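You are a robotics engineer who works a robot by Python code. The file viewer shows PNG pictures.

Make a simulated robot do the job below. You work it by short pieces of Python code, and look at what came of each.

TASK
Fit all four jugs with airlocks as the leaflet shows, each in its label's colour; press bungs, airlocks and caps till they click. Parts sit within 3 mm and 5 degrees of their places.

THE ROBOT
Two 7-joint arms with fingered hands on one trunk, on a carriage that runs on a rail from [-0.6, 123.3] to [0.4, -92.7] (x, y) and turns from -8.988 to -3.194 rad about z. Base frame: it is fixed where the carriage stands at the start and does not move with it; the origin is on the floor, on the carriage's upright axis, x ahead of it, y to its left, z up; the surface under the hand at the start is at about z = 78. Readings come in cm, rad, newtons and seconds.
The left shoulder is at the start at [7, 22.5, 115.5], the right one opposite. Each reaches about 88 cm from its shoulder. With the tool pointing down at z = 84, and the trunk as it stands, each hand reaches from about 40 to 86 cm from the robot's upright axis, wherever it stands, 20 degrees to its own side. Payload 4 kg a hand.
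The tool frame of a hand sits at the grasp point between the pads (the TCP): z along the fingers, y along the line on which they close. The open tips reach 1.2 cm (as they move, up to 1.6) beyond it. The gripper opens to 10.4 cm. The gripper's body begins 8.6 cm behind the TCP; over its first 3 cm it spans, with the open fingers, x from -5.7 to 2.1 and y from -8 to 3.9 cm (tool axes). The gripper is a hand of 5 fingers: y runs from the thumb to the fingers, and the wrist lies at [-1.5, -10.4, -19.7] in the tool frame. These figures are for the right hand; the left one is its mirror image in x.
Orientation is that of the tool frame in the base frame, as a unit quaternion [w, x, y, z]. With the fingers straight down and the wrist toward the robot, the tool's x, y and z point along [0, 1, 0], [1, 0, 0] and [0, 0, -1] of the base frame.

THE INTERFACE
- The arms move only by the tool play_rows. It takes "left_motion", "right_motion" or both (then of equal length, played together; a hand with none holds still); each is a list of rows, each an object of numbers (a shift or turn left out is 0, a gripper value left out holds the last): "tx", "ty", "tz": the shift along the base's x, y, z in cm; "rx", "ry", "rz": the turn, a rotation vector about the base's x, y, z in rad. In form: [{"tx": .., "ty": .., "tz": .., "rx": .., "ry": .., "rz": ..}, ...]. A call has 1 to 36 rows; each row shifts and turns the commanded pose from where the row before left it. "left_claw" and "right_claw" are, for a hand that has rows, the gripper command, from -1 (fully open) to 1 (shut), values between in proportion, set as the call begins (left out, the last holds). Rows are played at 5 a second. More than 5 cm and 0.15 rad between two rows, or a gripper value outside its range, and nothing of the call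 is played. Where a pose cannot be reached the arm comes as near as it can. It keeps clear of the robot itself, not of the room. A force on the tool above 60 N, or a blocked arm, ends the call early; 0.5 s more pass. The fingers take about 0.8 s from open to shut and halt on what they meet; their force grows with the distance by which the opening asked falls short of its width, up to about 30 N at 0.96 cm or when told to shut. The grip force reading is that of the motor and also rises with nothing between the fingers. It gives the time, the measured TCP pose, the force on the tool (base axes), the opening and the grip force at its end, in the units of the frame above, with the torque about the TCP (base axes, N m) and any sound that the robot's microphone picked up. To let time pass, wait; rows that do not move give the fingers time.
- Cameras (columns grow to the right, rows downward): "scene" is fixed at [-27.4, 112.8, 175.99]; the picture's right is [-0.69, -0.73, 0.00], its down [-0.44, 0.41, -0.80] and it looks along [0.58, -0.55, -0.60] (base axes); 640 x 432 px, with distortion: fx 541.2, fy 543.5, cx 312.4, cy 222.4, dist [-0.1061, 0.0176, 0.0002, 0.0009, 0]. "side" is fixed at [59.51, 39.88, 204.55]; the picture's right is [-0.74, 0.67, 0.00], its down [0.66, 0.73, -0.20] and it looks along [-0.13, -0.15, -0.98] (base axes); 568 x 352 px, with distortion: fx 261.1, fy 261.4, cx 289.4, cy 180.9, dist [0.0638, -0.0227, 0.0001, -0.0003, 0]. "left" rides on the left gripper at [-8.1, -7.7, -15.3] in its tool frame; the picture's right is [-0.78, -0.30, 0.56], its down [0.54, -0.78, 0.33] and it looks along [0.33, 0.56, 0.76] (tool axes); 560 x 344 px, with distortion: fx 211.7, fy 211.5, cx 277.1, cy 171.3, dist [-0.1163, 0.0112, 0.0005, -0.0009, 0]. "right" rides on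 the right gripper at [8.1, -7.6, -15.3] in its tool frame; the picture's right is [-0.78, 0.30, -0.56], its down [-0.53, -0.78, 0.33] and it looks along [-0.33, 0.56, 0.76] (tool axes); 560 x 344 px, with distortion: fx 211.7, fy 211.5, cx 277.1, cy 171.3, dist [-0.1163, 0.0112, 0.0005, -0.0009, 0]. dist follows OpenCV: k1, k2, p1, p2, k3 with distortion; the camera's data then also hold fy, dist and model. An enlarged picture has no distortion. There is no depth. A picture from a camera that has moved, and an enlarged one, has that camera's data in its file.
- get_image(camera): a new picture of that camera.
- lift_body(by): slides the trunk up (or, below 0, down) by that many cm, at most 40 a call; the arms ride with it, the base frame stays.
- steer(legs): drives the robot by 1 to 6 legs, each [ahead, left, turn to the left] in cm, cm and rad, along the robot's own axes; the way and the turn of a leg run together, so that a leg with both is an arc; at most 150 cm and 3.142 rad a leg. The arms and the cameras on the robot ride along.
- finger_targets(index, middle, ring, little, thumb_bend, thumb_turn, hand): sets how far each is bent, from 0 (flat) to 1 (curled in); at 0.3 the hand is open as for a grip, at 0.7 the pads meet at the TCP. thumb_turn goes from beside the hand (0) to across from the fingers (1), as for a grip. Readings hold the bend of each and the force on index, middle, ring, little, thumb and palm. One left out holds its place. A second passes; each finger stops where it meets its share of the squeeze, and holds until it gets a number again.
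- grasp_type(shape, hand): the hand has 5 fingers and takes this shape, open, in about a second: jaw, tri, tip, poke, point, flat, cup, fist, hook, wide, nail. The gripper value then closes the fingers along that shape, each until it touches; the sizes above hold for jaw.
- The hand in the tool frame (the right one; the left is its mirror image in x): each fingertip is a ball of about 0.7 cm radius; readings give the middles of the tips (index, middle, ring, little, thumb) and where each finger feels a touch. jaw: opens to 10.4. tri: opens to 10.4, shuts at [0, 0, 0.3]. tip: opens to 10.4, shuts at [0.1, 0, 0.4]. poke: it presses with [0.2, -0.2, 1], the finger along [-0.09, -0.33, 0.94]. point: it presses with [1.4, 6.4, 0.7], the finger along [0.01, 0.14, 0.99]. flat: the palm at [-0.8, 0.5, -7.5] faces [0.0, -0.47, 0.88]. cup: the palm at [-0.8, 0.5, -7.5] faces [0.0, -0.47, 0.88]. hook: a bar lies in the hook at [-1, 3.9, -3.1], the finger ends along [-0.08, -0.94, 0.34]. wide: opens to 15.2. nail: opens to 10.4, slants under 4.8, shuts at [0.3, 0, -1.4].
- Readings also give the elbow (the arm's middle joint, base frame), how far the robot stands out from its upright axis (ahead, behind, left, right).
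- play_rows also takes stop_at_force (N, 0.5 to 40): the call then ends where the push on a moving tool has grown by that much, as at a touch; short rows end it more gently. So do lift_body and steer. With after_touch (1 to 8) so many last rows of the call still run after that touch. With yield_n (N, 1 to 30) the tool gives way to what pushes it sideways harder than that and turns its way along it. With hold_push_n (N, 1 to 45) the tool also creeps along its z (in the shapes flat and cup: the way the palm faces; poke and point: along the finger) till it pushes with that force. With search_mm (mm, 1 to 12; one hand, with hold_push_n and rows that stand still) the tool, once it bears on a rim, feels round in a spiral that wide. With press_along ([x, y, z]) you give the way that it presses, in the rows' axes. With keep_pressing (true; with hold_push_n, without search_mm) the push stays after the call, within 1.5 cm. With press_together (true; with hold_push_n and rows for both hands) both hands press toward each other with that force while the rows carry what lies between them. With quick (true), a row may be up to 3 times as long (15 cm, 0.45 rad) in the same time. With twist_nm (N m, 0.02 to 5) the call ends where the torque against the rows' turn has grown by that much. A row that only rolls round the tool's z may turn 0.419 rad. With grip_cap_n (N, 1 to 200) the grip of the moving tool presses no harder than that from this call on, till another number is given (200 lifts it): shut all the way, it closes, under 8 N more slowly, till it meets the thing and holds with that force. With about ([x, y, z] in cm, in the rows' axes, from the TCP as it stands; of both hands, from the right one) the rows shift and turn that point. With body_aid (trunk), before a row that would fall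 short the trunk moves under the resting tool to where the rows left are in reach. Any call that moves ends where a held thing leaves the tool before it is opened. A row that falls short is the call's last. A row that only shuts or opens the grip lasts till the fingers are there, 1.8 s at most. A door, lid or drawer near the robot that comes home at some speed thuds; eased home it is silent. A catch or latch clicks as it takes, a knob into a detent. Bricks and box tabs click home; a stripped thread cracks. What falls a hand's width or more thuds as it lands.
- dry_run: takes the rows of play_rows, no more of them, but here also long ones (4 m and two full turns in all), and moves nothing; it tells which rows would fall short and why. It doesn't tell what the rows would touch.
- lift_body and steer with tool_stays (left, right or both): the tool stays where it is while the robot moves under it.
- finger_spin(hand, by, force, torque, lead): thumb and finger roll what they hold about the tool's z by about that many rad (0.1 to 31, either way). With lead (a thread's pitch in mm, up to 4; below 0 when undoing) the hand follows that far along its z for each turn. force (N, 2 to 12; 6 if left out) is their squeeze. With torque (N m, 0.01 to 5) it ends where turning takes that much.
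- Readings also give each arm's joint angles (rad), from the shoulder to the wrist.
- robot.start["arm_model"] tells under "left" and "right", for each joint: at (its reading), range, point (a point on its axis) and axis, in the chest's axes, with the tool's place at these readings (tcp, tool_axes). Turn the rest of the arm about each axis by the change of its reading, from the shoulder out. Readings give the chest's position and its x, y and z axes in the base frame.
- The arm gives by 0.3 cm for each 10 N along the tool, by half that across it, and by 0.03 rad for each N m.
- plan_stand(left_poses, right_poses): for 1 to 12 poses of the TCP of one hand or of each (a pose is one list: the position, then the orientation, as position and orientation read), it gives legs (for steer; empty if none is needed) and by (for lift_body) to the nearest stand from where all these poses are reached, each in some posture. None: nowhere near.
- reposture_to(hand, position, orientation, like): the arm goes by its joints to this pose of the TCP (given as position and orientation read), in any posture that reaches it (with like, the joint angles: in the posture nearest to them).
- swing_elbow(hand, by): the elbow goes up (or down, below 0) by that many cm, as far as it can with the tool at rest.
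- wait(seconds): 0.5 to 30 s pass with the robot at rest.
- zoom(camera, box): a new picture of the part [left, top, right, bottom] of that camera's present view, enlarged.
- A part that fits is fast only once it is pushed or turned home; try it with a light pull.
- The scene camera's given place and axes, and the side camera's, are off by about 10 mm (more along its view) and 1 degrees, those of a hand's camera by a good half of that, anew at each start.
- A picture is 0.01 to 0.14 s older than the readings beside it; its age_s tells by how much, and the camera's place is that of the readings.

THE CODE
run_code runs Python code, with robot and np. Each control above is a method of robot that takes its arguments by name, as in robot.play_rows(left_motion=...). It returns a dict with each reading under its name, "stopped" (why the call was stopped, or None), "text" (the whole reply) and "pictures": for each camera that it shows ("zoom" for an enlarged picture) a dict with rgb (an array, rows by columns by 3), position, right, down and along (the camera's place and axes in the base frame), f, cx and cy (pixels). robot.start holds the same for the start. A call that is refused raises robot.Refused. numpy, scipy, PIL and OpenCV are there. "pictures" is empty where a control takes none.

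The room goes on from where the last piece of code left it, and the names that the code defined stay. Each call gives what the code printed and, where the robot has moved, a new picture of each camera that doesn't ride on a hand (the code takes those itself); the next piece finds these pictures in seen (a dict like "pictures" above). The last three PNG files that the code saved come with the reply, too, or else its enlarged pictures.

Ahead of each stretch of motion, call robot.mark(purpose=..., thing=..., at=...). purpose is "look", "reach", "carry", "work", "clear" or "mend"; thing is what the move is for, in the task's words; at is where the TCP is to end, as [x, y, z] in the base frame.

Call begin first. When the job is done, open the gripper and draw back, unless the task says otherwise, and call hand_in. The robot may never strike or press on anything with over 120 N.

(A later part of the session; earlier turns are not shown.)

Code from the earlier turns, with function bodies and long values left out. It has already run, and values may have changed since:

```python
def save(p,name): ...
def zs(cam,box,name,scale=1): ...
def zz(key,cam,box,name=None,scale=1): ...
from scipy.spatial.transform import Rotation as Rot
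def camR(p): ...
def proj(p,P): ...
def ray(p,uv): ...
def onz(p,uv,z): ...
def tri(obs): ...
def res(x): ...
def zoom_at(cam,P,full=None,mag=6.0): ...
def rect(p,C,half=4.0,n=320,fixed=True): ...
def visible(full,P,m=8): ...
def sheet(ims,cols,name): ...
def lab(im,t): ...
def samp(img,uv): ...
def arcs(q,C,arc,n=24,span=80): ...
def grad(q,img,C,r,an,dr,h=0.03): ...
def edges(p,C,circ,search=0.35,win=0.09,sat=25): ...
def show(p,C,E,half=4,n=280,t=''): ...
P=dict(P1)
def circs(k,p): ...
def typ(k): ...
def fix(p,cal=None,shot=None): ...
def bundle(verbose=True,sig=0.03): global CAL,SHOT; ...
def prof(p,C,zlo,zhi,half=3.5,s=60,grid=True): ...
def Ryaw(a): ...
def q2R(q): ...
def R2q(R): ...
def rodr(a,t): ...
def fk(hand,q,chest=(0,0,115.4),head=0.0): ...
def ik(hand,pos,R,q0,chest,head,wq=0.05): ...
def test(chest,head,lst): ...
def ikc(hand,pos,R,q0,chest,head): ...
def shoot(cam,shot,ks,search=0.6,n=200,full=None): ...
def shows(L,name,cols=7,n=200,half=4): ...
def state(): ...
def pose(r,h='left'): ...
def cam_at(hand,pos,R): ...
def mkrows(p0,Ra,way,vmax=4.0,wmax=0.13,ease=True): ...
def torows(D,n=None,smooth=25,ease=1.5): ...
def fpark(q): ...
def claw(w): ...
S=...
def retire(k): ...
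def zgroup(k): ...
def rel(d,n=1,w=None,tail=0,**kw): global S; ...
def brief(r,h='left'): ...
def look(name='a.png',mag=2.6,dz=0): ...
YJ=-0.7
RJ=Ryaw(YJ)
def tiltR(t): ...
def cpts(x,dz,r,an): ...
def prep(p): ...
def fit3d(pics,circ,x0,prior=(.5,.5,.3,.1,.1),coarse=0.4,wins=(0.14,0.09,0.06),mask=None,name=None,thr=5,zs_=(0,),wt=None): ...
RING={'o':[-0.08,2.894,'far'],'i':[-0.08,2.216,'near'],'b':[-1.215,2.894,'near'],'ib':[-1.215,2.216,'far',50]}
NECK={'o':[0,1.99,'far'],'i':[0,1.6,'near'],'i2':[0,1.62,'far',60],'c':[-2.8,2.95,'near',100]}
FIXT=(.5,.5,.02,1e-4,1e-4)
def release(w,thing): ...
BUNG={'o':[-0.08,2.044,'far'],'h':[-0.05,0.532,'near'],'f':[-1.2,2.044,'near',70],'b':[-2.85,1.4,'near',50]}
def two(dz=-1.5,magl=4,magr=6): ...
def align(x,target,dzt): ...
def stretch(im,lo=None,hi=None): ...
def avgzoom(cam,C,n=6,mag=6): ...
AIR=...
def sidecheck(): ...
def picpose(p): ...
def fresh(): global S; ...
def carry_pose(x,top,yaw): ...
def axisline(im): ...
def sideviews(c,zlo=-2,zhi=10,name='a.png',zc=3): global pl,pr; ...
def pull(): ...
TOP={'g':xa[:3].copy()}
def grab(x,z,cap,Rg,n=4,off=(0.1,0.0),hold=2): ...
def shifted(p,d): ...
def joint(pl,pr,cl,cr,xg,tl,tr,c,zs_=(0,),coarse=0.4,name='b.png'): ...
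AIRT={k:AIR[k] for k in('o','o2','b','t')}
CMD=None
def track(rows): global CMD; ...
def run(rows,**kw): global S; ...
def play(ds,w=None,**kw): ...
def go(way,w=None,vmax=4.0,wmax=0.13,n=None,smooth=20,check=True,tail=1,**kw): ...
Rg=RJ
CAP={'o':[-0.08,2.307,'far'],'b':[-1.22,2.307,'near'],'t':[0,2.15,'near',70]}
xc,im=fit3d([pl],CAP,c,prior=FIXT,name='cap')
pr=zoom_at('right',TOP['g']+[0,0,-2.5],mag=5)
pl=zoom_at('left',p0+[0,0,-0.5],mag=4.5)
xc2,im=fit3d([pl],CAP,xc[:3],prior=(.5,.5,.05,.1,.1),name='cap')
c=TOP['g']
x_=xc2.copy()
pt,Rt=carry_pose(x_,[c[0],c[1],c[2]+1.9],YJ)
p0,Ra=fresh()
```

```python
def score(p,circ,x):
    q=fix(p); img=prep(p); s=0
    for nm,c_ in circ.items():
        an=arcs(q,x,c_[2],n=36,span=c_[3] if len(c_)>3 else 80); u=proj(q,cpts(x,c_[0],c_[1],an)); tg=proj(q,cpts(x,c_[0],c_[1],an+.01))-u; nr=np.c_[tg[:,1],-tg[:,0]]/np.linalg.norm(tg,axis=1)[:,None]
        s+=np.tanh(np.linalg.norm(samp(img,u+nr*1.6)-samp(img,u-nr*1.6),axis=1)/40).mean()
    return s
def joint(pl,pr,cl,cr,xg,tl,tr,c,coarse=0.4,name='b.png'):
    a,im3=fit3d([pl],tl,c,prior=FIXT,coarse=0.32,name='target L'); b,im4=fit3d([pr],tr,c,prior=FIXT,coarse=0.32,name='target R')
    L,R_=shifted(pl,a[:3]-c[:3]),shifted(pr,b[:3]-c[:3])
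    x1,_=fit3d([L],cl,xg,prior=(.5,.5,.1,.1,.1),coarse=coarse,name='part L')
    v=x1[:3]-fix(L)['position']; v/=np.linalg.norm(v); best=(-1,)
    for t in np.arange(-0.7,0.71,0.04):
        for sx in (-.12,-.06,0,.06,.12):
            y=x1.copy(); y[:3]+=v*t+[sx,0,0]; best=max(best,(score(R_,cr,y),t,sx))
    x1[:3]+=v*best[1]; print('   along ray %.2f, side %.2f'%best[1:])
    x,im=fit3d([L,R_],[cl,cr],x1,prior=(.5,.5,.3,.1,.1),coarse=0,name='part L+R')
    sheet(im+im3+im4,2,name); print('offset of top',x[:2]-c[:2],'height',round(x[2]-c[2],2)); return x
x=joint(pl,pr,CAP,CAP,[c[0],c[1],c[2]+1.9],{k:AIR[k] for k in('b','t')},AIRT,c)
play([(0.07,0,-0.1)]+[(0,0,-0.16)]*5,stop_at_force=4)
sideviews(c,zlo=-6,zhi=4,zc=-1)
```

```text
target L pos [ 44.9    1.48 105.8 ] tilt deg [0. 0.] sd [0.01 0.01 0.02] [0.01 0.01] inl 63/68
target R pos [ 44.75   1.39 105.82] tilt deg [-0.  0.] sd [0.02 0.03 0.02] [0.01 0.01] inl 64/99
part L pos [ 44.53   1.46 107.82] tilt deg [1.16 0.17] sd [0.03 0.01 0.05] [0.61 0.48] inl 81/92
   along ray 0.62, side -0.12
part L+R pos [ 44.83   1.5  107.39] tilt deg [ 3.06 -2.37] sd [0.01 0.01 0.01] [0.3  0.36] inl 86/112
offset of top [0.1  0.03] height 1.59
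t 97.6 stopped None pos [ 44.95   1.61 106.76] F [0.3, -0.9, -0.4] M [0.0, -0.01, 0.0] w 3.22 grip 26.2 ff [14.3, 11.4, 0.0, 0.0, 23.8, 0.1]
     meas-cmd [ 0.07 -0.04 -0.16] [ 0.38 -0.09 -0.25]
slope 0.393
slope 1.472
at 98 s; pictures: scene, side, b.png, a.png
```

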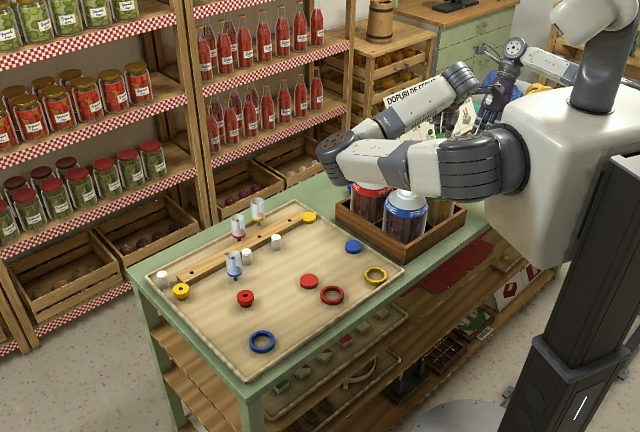

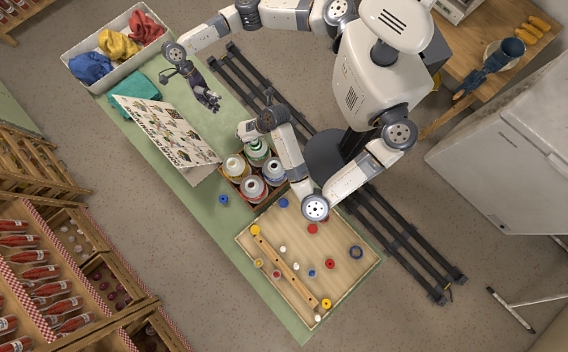

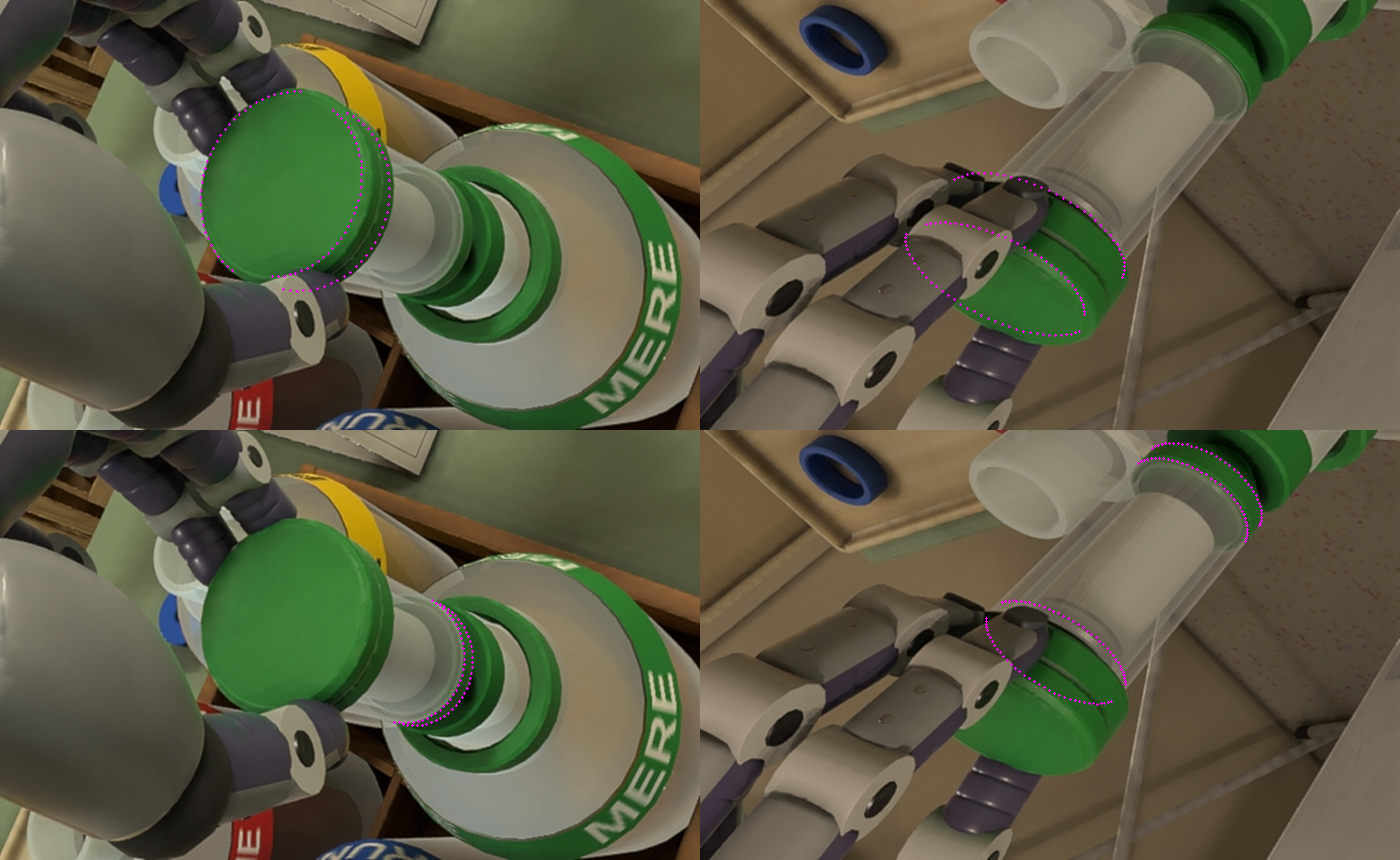

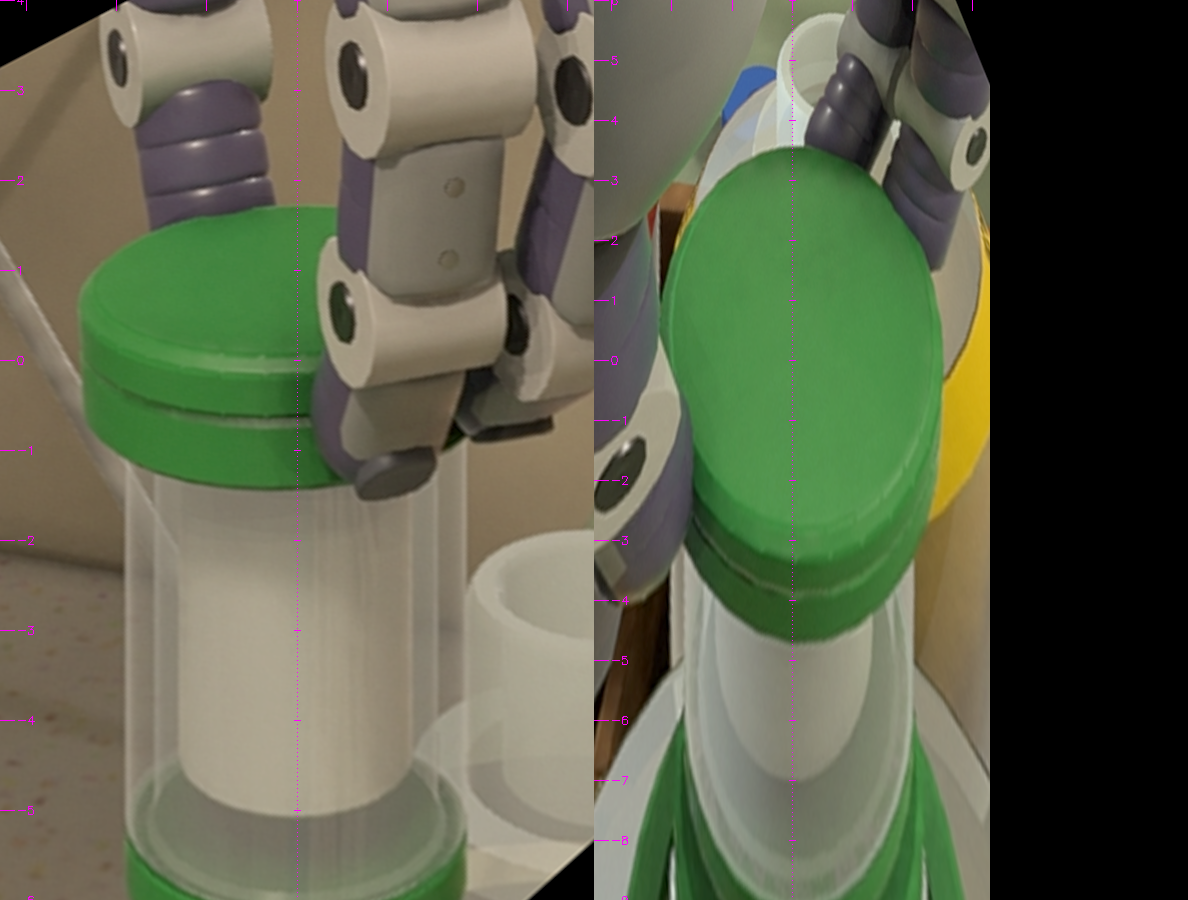

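```python
p0,_=pose(S); robot.mark(purpose='work',thing='green cap',at=[p0[0],p0[1],106.3])
play([(0.03,0,-0.16)]+[(0,0,-0.16)]*8+[(0,0,0)]*2,stop_at_force=20)
print(S['left_fingertips']); sideviews(c,zlo=-6,zhi=4,zc=-1)
```

```text
t 100.0 stopped None pos [ 44.97   1.64 106.22] F [0.8, 0.5, 14.3] M [0.02, 0.06, 0.07] w 3.26 grip 26.1 ff [15.1, 11.6, 0.1, 0.1, 25.3, 0.0]
   >> heard: snap
     meas-cmd [ 0.06 -0.01  0.74] [-0.39 -0.32 -0.1 ]
[[-0.91, 2.41, 0.47], [0.72, 2.11, 0.37], [2.62, -0.39, -6.65], [3.68, -0.65, -7.09], [0.15, -2.87, 0.32]]
slope 0.398
slope 1.403
at 100 s; pictures: scene, side, a.png
```

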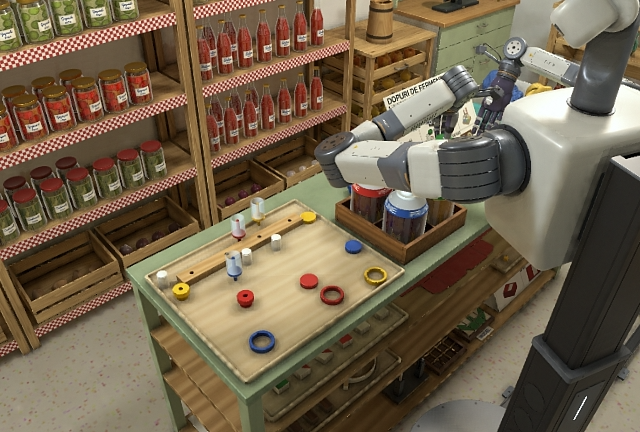

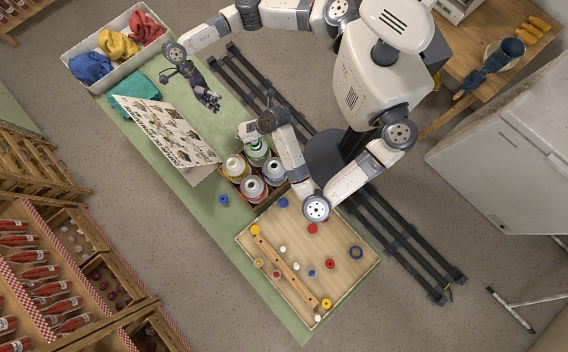

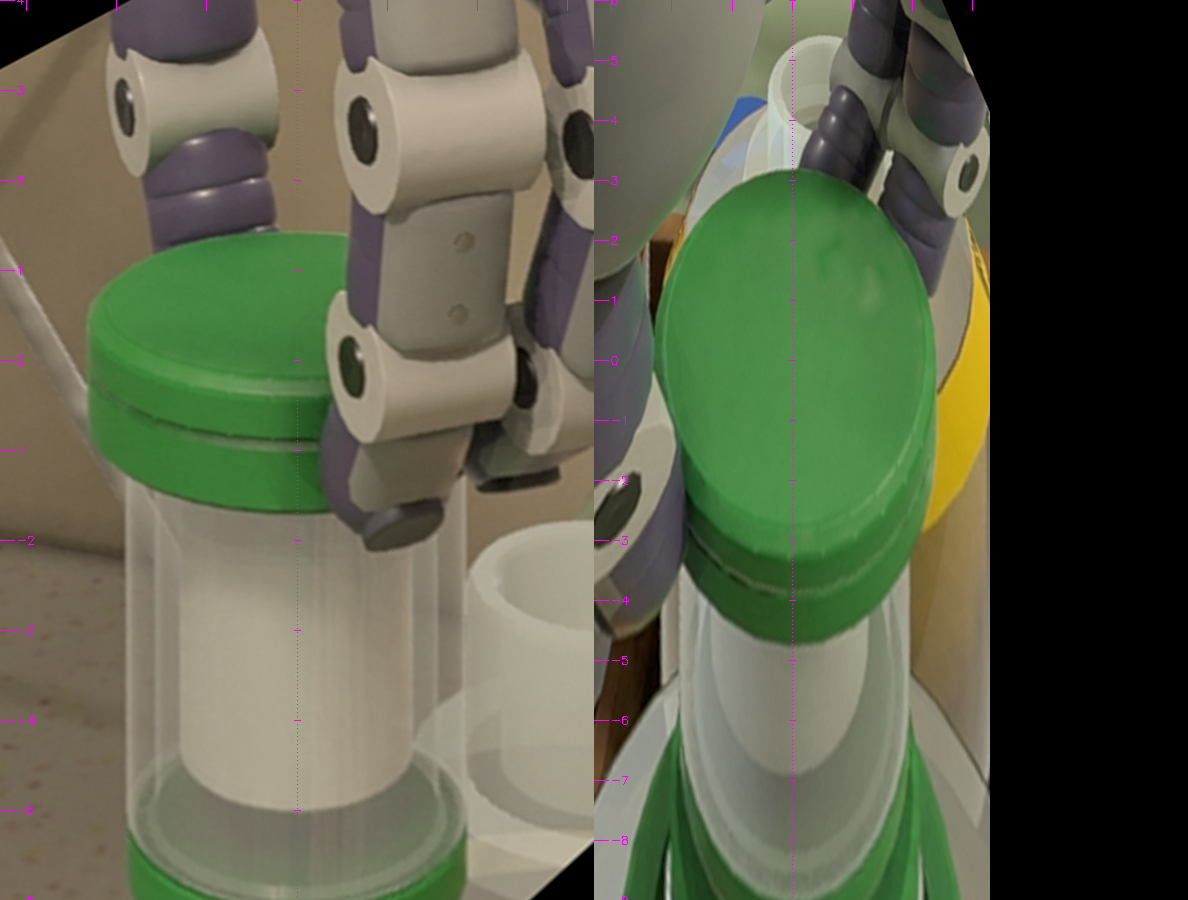

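```python
def pull():
    z0=S['left_position'][2]; f0=S['left_wrist_force'][2]; D=(f0+5)*0.064; n=max(1,int(round((D-0.3)/0.3)))
    play([(0,0,(D-0.3)/n)]*n+[(0,0,0.1)]*3+[(0,0,0)]*2,stop_at_force=min(40,f0+8))
    ok=S['left_wrist_force'][2]<-2 and S['left_position'][2]-z0<0.6; print('pull holds' if ok else 'PULL UNCLEAR',round(S['left_position'][2]-z0,2)); return ok
if pull():
    release(7.0,'green cap')
    p0,Ra=fresh(); c=P['ring_r']; Rg=RJ
    robot.mark(purpose='reach',thing='red ring',at=[c[0],c[1],79.9])
    go([(p0+[0,0,4.5],Ra),([53,18,108],RJ),([51,35,96],Rg),([c[0],c[1],88],Rg),([c[0],c[1],82.8],Rg)],tail=2)
    pl=zoom_at('left',c+[0,0,-0.5],mag=4); xr,im=fit3d([pl],RING,c,prior=FIXT,name='ring'); print(c,fresh()[0],S['left_elbow'])
    pr=zoom_at('right',TOP['g']+[0,0,-4.5],mag=3.5); pr['shot']='right2'
    sheet(im+[axisline(prof(pr,TOP['g'],-13,3,s=45))],2,'a.png')
```

```text
t 101.8 stopped None pos [ 44.92   1.67 106.41] F [1.7, -0.5, -3.9] M [-0.05, 0.0, -0.04] w 3.2 grip 26.4 ff [15.9, 10.5, 0.0, 0.0, 23.3, 0.0]
     meas-cmd [ 0.01  0.02 -0.3 ] [ 0.23 -0.03 -0.35]
pull holds 0.19
t 104.2 stopped None pos [ 44.89   1.71 106.41] F [0.1, -1.1, -0.4] M [-0.03, 0.0, 0.0] w 6.91 grip 0.0 ff [0.1, 0.0, 0.0, 0.0, 0.0, 0.1]
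     meas-cmd [-0.02  0.06 -0.3 ] [ 0.13 -0.08 -0.25]
t 108.3 stopped None pos [41.92 44.05 83.01] F [0.4, -0.2, -0.9] M [-0.02, 0.01, 0.01] w 6.9 grip 0.0 ff [0.1, 0.1, 0.0, 0.0, 0.1, 0.0]
     meas-cmd [-0.15 -0.01 -0.16] [ 0.14 -0.   -0.28]
ring pos [42.   44.06 79.92] tilt deg [ 0. -0.] sd [0.01 0.01 0.02] [0.01 0.01] inl 132/136
[41.98 44.17 79.91] [41.76 43.99 83.04] [27.03, 72.11, 126.24]
slope 0.394
at 108 s; pictures: scene, side, a.png
```

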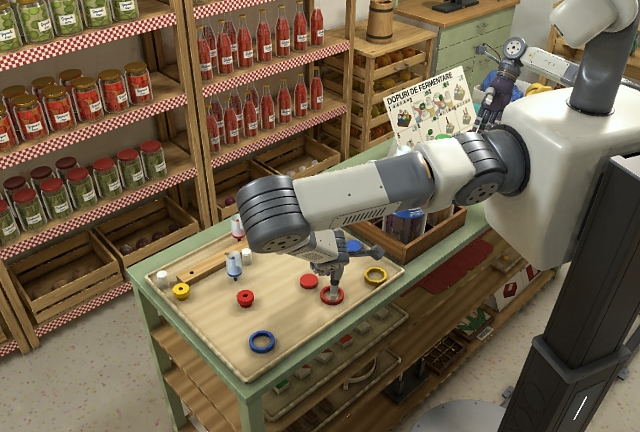

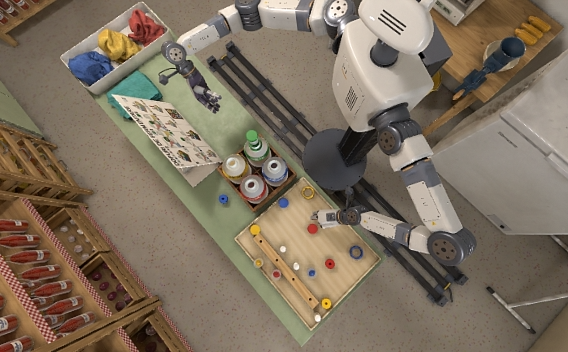

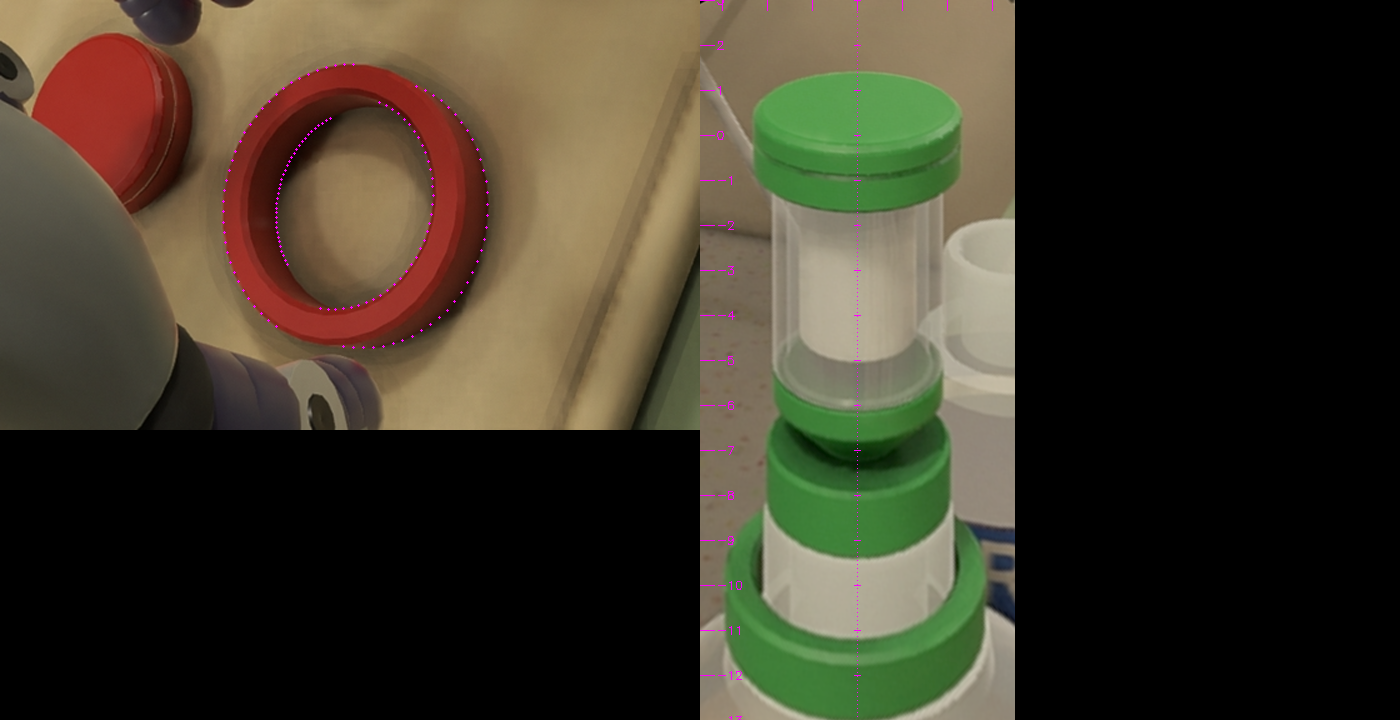

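```python
BIAS=np.array([0.04,0.0,-0.15])
def grab(x,k,z,cap,Rg,n=4,off=(0.05,0.0),hold=2):
    t=np.array(x[:3]) if np.linalg.norm(x[:2]-P[k][:2])>0.35 else (np.array(x[:3])+P[k])/2
    pf,Ra=fresh(); p0=0.7*(CMD[0]+BIAS)+0.3*pf
    d=np.array([t[0],t[1],z])-Rg@np.array([off[0],off[1],0])-p0; w=Rot.from_matrix(Rg@Ra.T).as_rotvec()
    if np.linalg.norm(w)<0.02: w=w*0
    fr=np.array({3:[.35,.45,.2],4:[.22,.36,.28,.14],5:[.15,.27,.28,.2,.1]}[n]); fl=np.r_[.6,.4,np.zeros(n-2)]
    play([np.r_[d[:2]*a,d[2]*b,w*a] for a,b in zip(fl,fr)])
    play([(0,0,0)]*hold,w=0,grip_cap_n=cap); print(S['left_fingertips']); retire(k)
def inhand(circ,x0,mag=4,dz=-0.5):
    p0,Ra=fresh(); pl=zoom_at('left',p0+[0,0,dz],mag=mag); x,im=fit3d([pl],circ,x0[:3],prior=(.5,.5,.05,.1,.1),name='held'); print('in hand',Ra.T@(x[:3]-p0)); sheet(im,1,'c.png'); return x
def go(way,w=None,vmax=4.0,wmax=0.13,n=None,smooth=20,check=True,tail=1,**kw):
    pf,Ra=fresh(); p0=0.7*(CMD[0]+BIAS)+0.3*pf
    way=[(np.array(a,float)+((p0-pf) if i==0 and np.linalg.norm(np.array(a)[:2]-pf[:2])<1.5 else 0),b) for i,(a,b) in enumerate(way)]
    rows=torows(mkrows(p0,Ra,way,vmax,wmax),n=n,smooth=smooth)+[dict(tx=0.0)]*tail
    if check:
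        d=robot.dry_run(left_motion=rows)
        if 'every row' not in d['text']: print('DRY:',d['text'][:400]); raise RuntimeError('out of reach')
    if w is not None: kw['left_claw']=claw(w)
    return run(rows,**kw)
grab(xr,'ring_r',79.92,14,Rg); x=inhand(RING,xr)
assert S['left_finger_force']>8 and 4.3<S['left_width']<5.8
c=P['neck_r']; x[3:]*=0.3; p0,Ra=pose(S)
pt,Rt=carry_pose(x,[c[0],c[1],c[2]+2.0],YJ); print(pt)
robot.mark(purpose='carry',thing='red ring',at=[pt[0],pt[1],96.2])
go([(p0+[0,0,8],Ra),([54,31,101],RJ),(pt+[-0.5,3,4],Rt),(pt+[0,0,3.6],Rt),(pt,Rt)],tail=2)
print(S['left_joint angles'],S['left_elbow'])
sideviews(c,zlo=-5,zhi=4,zc=0)
x=joint(pl,pr,RING,RING,[c[0],c[1],c[2]+2.0],NECK,NECK,c)
```

```text
t 109.5 stopped None pos [42.03 44.03 79.87] F [-0.4, 0.3, 0.0] M [-0.01, 0.0, -0.02] w 6.9 grip 0.0 ff [0.1, 0.0, 0.0, 0.0, 0.0, 0.1]
     meas-cmd [ 0.01 -0.07 -0.2 ] [ 0.29 -0.06 -0.28]
t 111.1 stopped None pos [42.03 44.04 79.9 ] F [-0.5, -0.2, -0.6] M [0.0, 0.03, -0.02] w 4.95 grip 14.1 ff [6.6, 5.6, 0.1, 0.0, 12.2, 0.0]
     meas-cmd [ 0.01 -0.06 -0.17] [ 0.29 -0.06 -0.28]
[[-0.86, 3.21, 0.4], [0.94, 3.08, 0.33], [2.55, -0.71, -5.95], [3.66, -0.83, -6.37], [-0.02, -3.27, 0.31]]
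held pos [42.12 44.02 79.92] tilt deg [0.25 0.25] sd [0.02 0.01 0.03] [0.39 0.29] inl 112/126
in hand [ 0.07  0.2  -0.05]
[57.44 14.1  99.65]
t 114.9 stopped None pos [57.57 13.8  99.65] F [-0.6, -0.3, 0.6] M [-0.03, 0.0, -0.02] w 4.7 grip 14.5 ff [7.0, 5.7, 0.0, 0.1, 12.7, 0.1]
     meas-cmd [ 0.13 -0.3  -0.16] [ 0.07 -0.14 -0.12]
[0.949, 0.698, -1.011, 1.909, 0.759, -1.318, 0.681] [42.53, 51.83, 111.63]
slope 0.487
slope 1.527
target L pos [57.61 13.86 97.69] tilt deg [ 0. -0.] sd [0.02 0.01 0.02] [0.01 0.01] inl 58/101
target R pos [57.75 13.91 97.7 ] tilt deg [-0.  0.] sd [0.02 0.04 0.02] [0.01 0.01] inl 40/64
part L pos [57.7  13.91 99.65] tilt deg [ 0.49 -0.65] sd [0.03 0.01 0.04] [0.37 0.31] inl 125/132
   along ray -0.10, side -0.06
part L+R pos [57.69 13.91 99.66] tilt deg [ 0.26 -0.49] sd [0.01 0.01 0.01] [0.16 0.18] inl 173/199
offset of top [ 0.06 -0.12] height 1.96
at 115 s; pictures: scene, side, c.png, a.png, b.png
```

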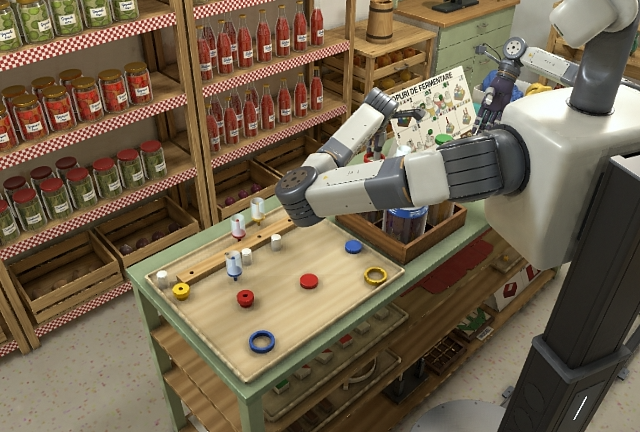

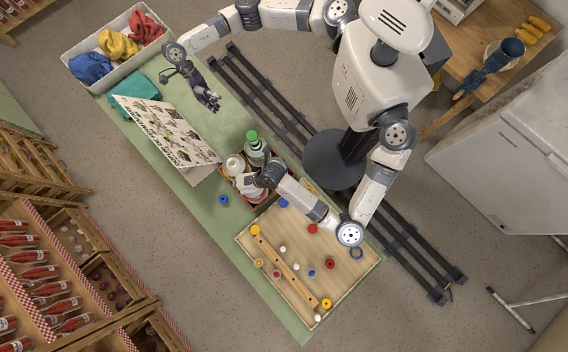

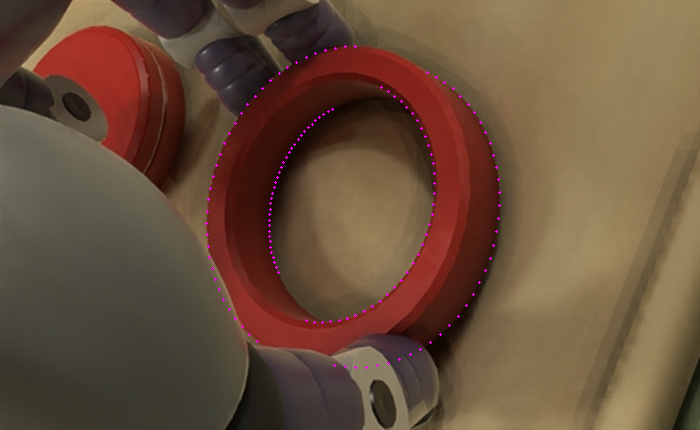

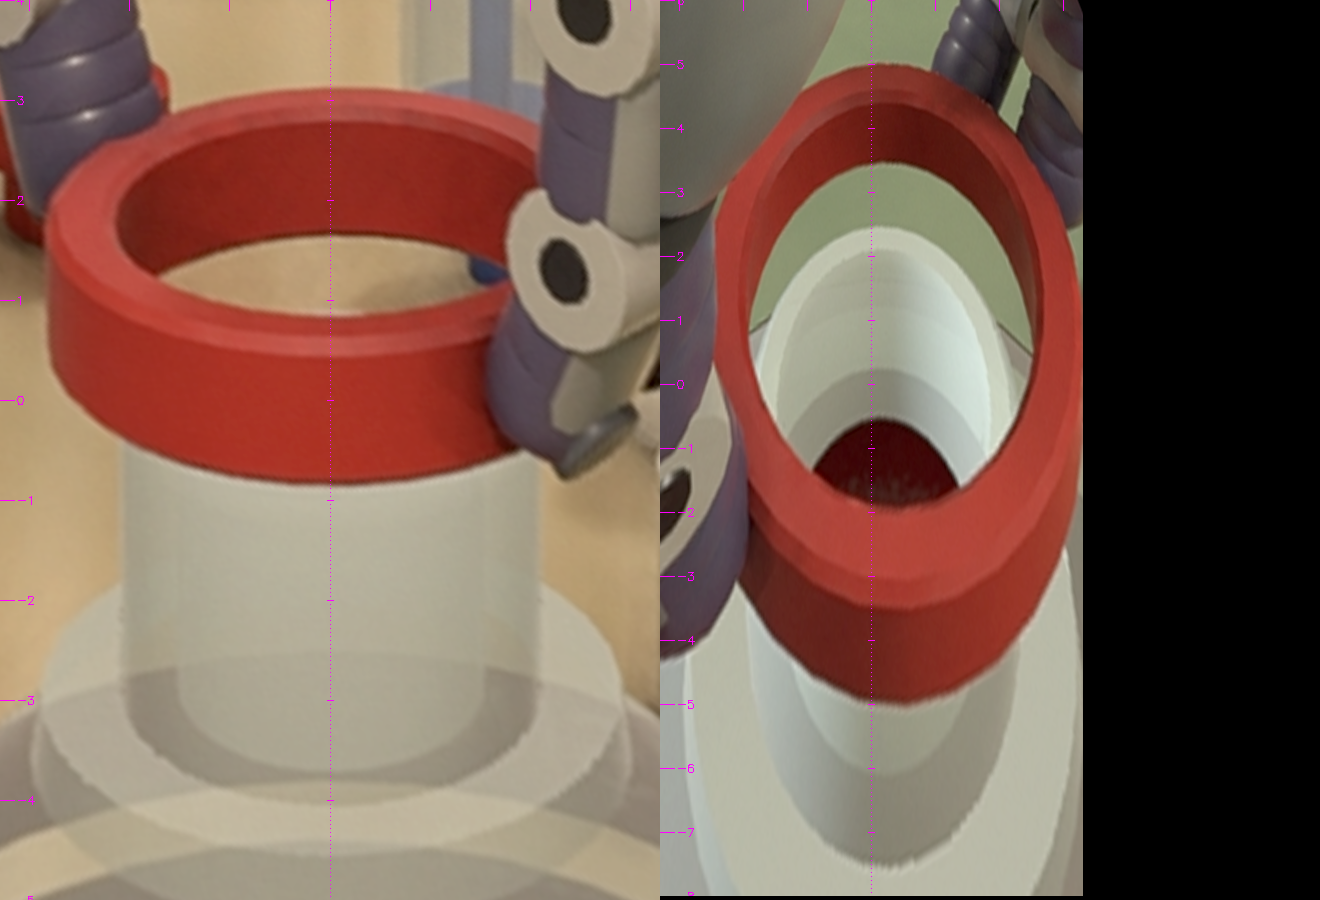

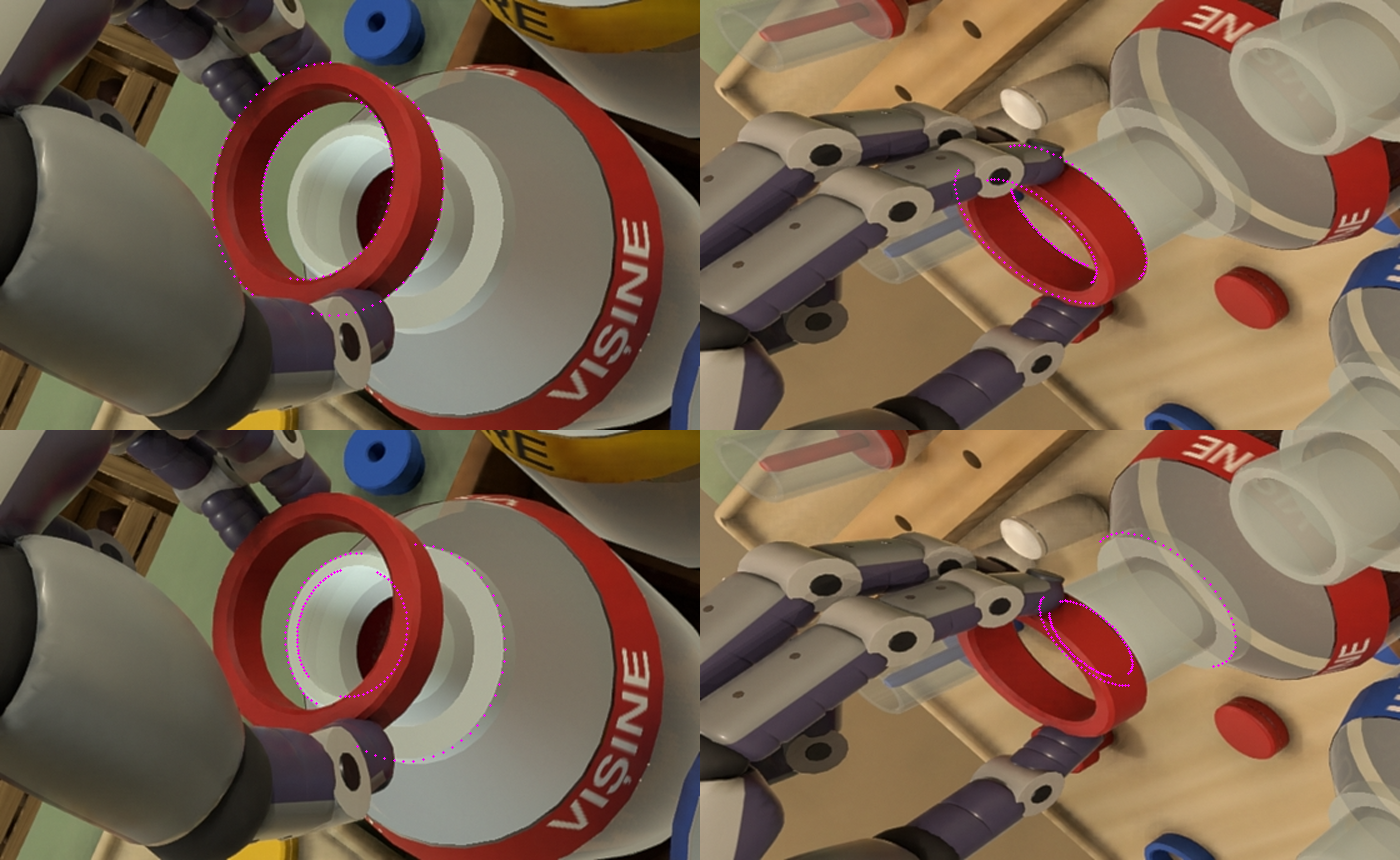

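```python
def lower_ring(x,c,dxy):
    D=x[2]-(c[2]-1.52)
    play([(dxy[0],dxy[1],-0.3)]+[(0,0,-(D-0.6)/6)]*6+[(0,0,-0.18)]*3,stop_at_force=3)
    sideviews(c,zlo=-5,zhi=3,zc=-1)
    return joint(pl,pr,RING,RING,[c[0],c[1],c[2]-1.52],{k:NECK[k] for k in('o','i','i2')},{k:NECK[k] for k in('o','i','i2')},c,coarse=0.2)
x=lower_ring(x,c,(-0.04,0.06))
```

```text
t 117.5 stopped stopped in row 10 (left hand): the force on the tool changed by as much as was asked; the commanded pose now lies on the row's line, as far along as the tool got pos [57.41 14.03 96.34] F [0.2, -0.8, 0.2] M [0.01, 0.0, -0.02] w 4.7 grip 13.8 ff [7.7, 6.7, 0.0, 0.1, 13.3, 0.0]
   >> stopped in row 10 (left hand): the force on the tool changed by as much as was asked; the commanded pose now lies on the row's line, as far along as the tool got
     meas-cmd [ 0.01 -0.13  0.01] [-0.03  0.07 -0.12]
slope 0.487
slope 1.229
target L pos [57.67 13.98 97.71] tilt deg [-0. -0.] sd [0.02 0.01 0.02] [0.01 0.01] inl 74/103
target R pos [57.62 13.94 97.7 ] tilt deg [ 0. -0.] sd [0.01 0.04 0.02] [0.01 0.01] inl 85/91
part L pos [57.64 14.16 96.08] tilt deg [-1.03  1.6 ] sd [0.03 0.01 0.05] [0.45 0.33] inl 94/106
   along ray -0.22, side 0.06
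part L+R pos [57.57 14.16 96.2 ] tilt deg [-0.93  2.2 ] sd [0.01 0.01 0.01] [0.27 0.21] inl 126/169
offset of top [-0.07  0.13] height -1.51
at 118 s; pictures: scene, side, a.png, b.png
```

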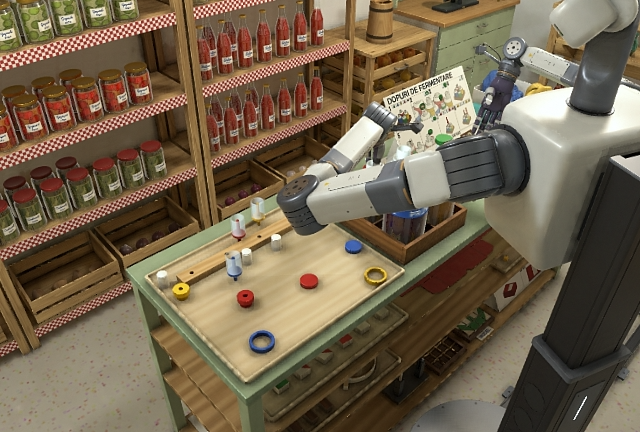

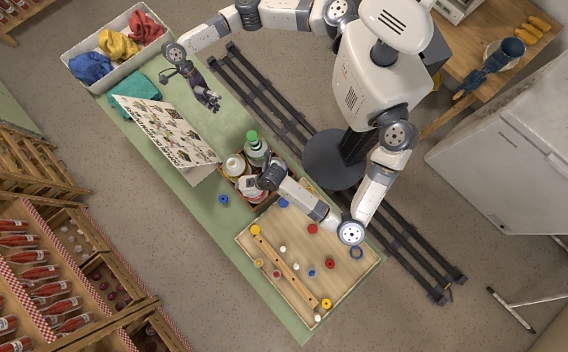

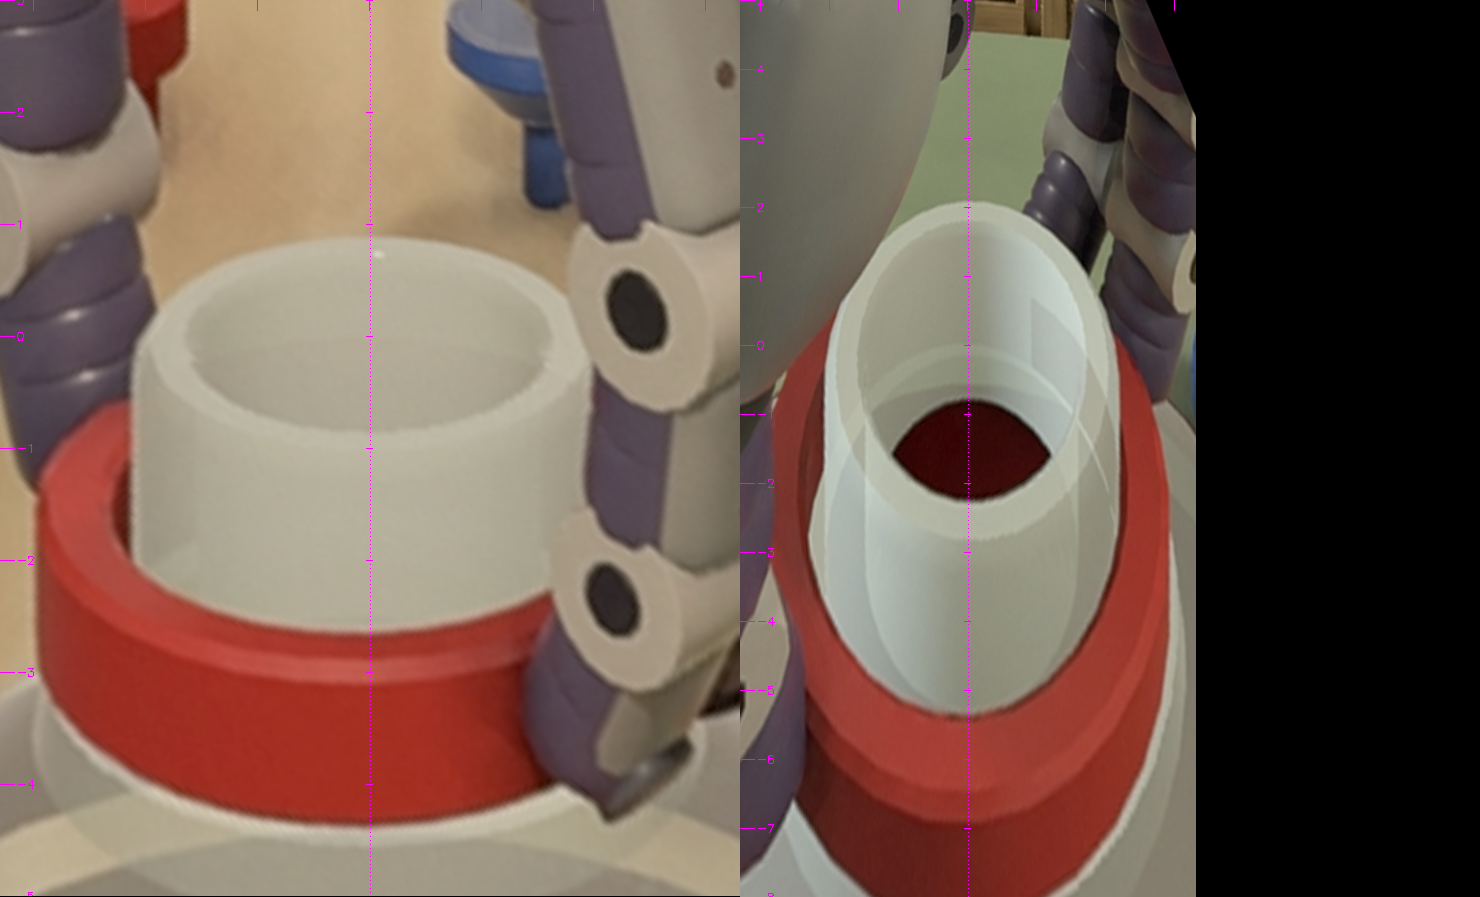

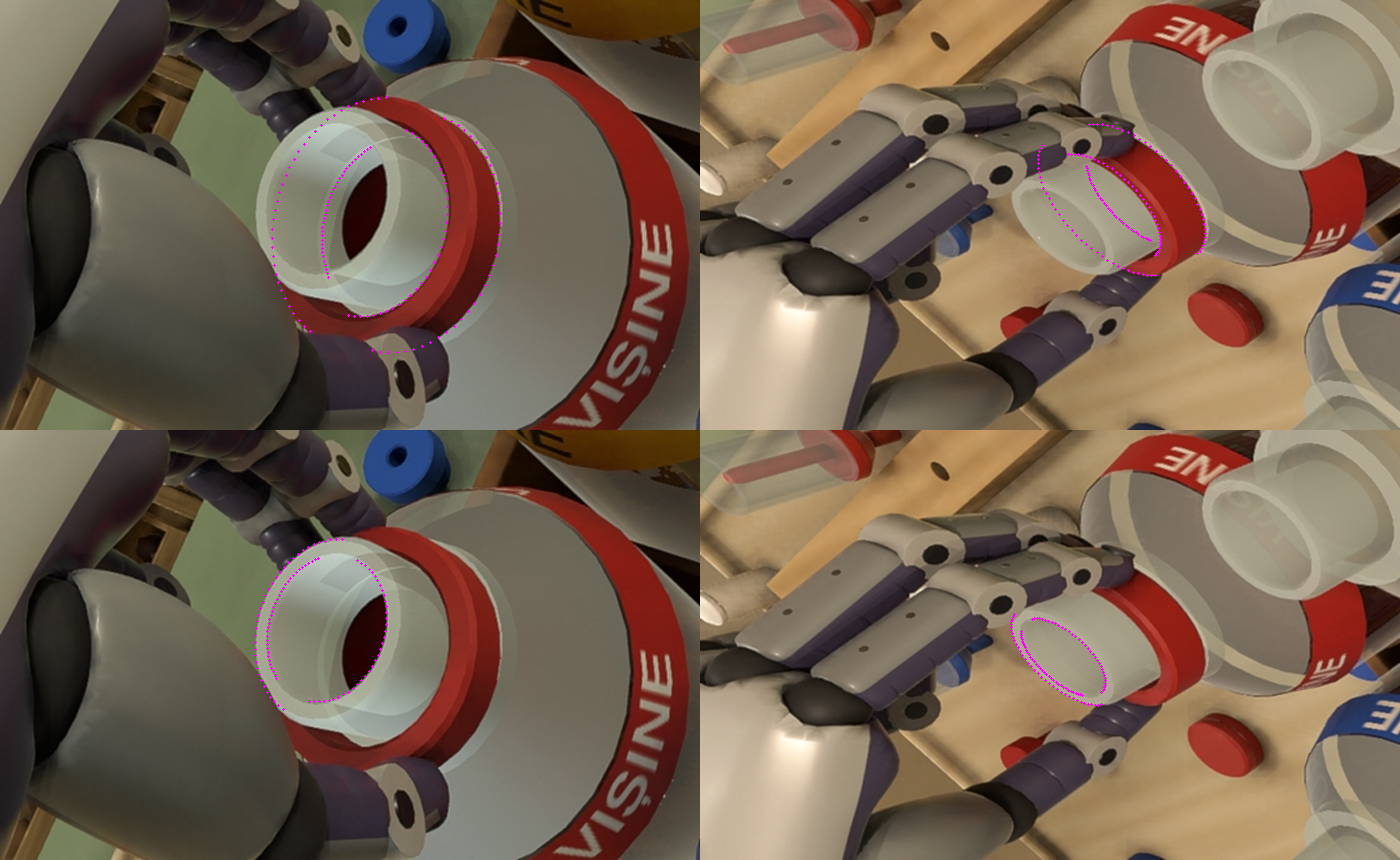

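```python
def run(rows,**kw):
    global S,BIAS
    track(rows); S=robot.play_rows(left_motion=rows,**kw); brief(S)
    p,R=pose(S)
    if S['stopped']: CMD[0][2]=p[2]-0.057*S['left_wrist_force'][2]-BIAS[2]
    elif np.linalg.norm(S['left_wrist_force'])<2 and any(abs(r.get('tz',0))>0 for r in rows): BIAS=0.7*BIAS+0.3*(p-CMD[0])
    print('     meas-cmd',p-CMD[0],'bias',BIAS); return S
CMD[0][2]+=0.12; BIAS=np.array([0.03,-0.07,-0.12])
release(6.4,'red ring')
p0,Ra=fresh(); c=P['bung_r']; Rg=Ryaw(0.25)
robot.mark(purpose='reach',thing='red bung',at=[c[0],c[1],81.4])
go([(p0+[0,0,7],Ra),([57,32,101],Ryaw(-0.45)),([c[0],c[1]-3,93],Rg),([c[0],c[1],90],Rg),([c[0],c[1],84.3],Rg)],tail=2)
print(S['left_joint angles'],S['left_elbow'])
BUNGT={k:BUNG[k] for k in 'ohf'}
pl=zoom_at('left',c+[0,0,-1],mag=4); xb,im=fit3d([pl],BUNGT,c,prior=FIXT,name='bung'); print(c,fresh()[0])
def ringcheck(k):
    c=P[k]; pr=zoom_at('right',c+[0,0,-1]); pr['shot']='right2'; ps=zoom_at('side',c+[0,0,-1])
    N={a:NECK[a] for a in('o','i','i2')}; out=[]
    for p_ in (pr,ps):
        n_,i1=fit3d([p_],N,c,prior=FIXT,coarse=0.24,name='neck'); r_,i2=fit3d([p_],{a:RING[a] for a in ('o','i','b')},n_[:3]+[0,0,-1.52],prior=FIXT,coarse=0.28,name='ring'); print('   ring - neck',r_[:2]-n_[:2]); out+=i2
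    return out
sheet(im+ringcheck('neck_r'),2,'a.png')
```

```text
t 118.9 stopped None pos [57.43 14.04 96.29] F [0.4, 0.1, -0.4] M [-0.01, 0.02, -0.04] w 6.47 grip 0.1 ff [0.0, 0.0, 0.1, 0.1, 0.1, 0.0]
     meas-cmd [ 0.03 -0.12 -0.16] bias [ 0.03 -0.07 -0.12]
t 123.0 stopped None pos [54.27 61.42 84.07] F [0.0, 0.3, 0.8] M [-0.04, 0.0, 0.01] w 6.43 grip 0.0 ff [0.0, 0.1, 0.0, 0.0, 0.0, 0.0]
     meas-cmd [-0.   -0.1  -0.39] bias [ 0.02 -0.08 -0.2 ]
[0.384, 1.651, -1.241, 1.874, 0.286, -0.595, 1.803] [26.21, 72.26, 127.78]
bung pos [54.23 61.56 81.54] tilt deg [ 0. -0.] sd [0.01 0.01 0.02] [0.01 0.01] inl 104/105
[54.3  61.45 81.53] [54.28 61.45 84.09]
neck pos [57.63 13.94 97.7 ] tilt deg [ 0. -0.] sd [0.01 0.04 0.02] [0.01 0.01] inl 80/88
ring pos [57.55 14.23 96.19] tilt deg [-0.  0.] sd [0.01 0.04 0.02] [0.01 0.01] inl 54/74
   ring - neck [-0.08  0.29]
neck pos [57.62 13.98 97.7 ] tilt deg [ 0. -0.] sd [0.01 0.01 0.02] [0.01 0.01] inl 77/92
ring pos [57.52 14.07 96.18] tilt deg [-0.  0.] sd [0.01 0.01 0.02] [0.01 0.01] inl 107/108
   ring - neck [-0.1  0.1]
at 123 s; pictures: scene, side, a.png
```

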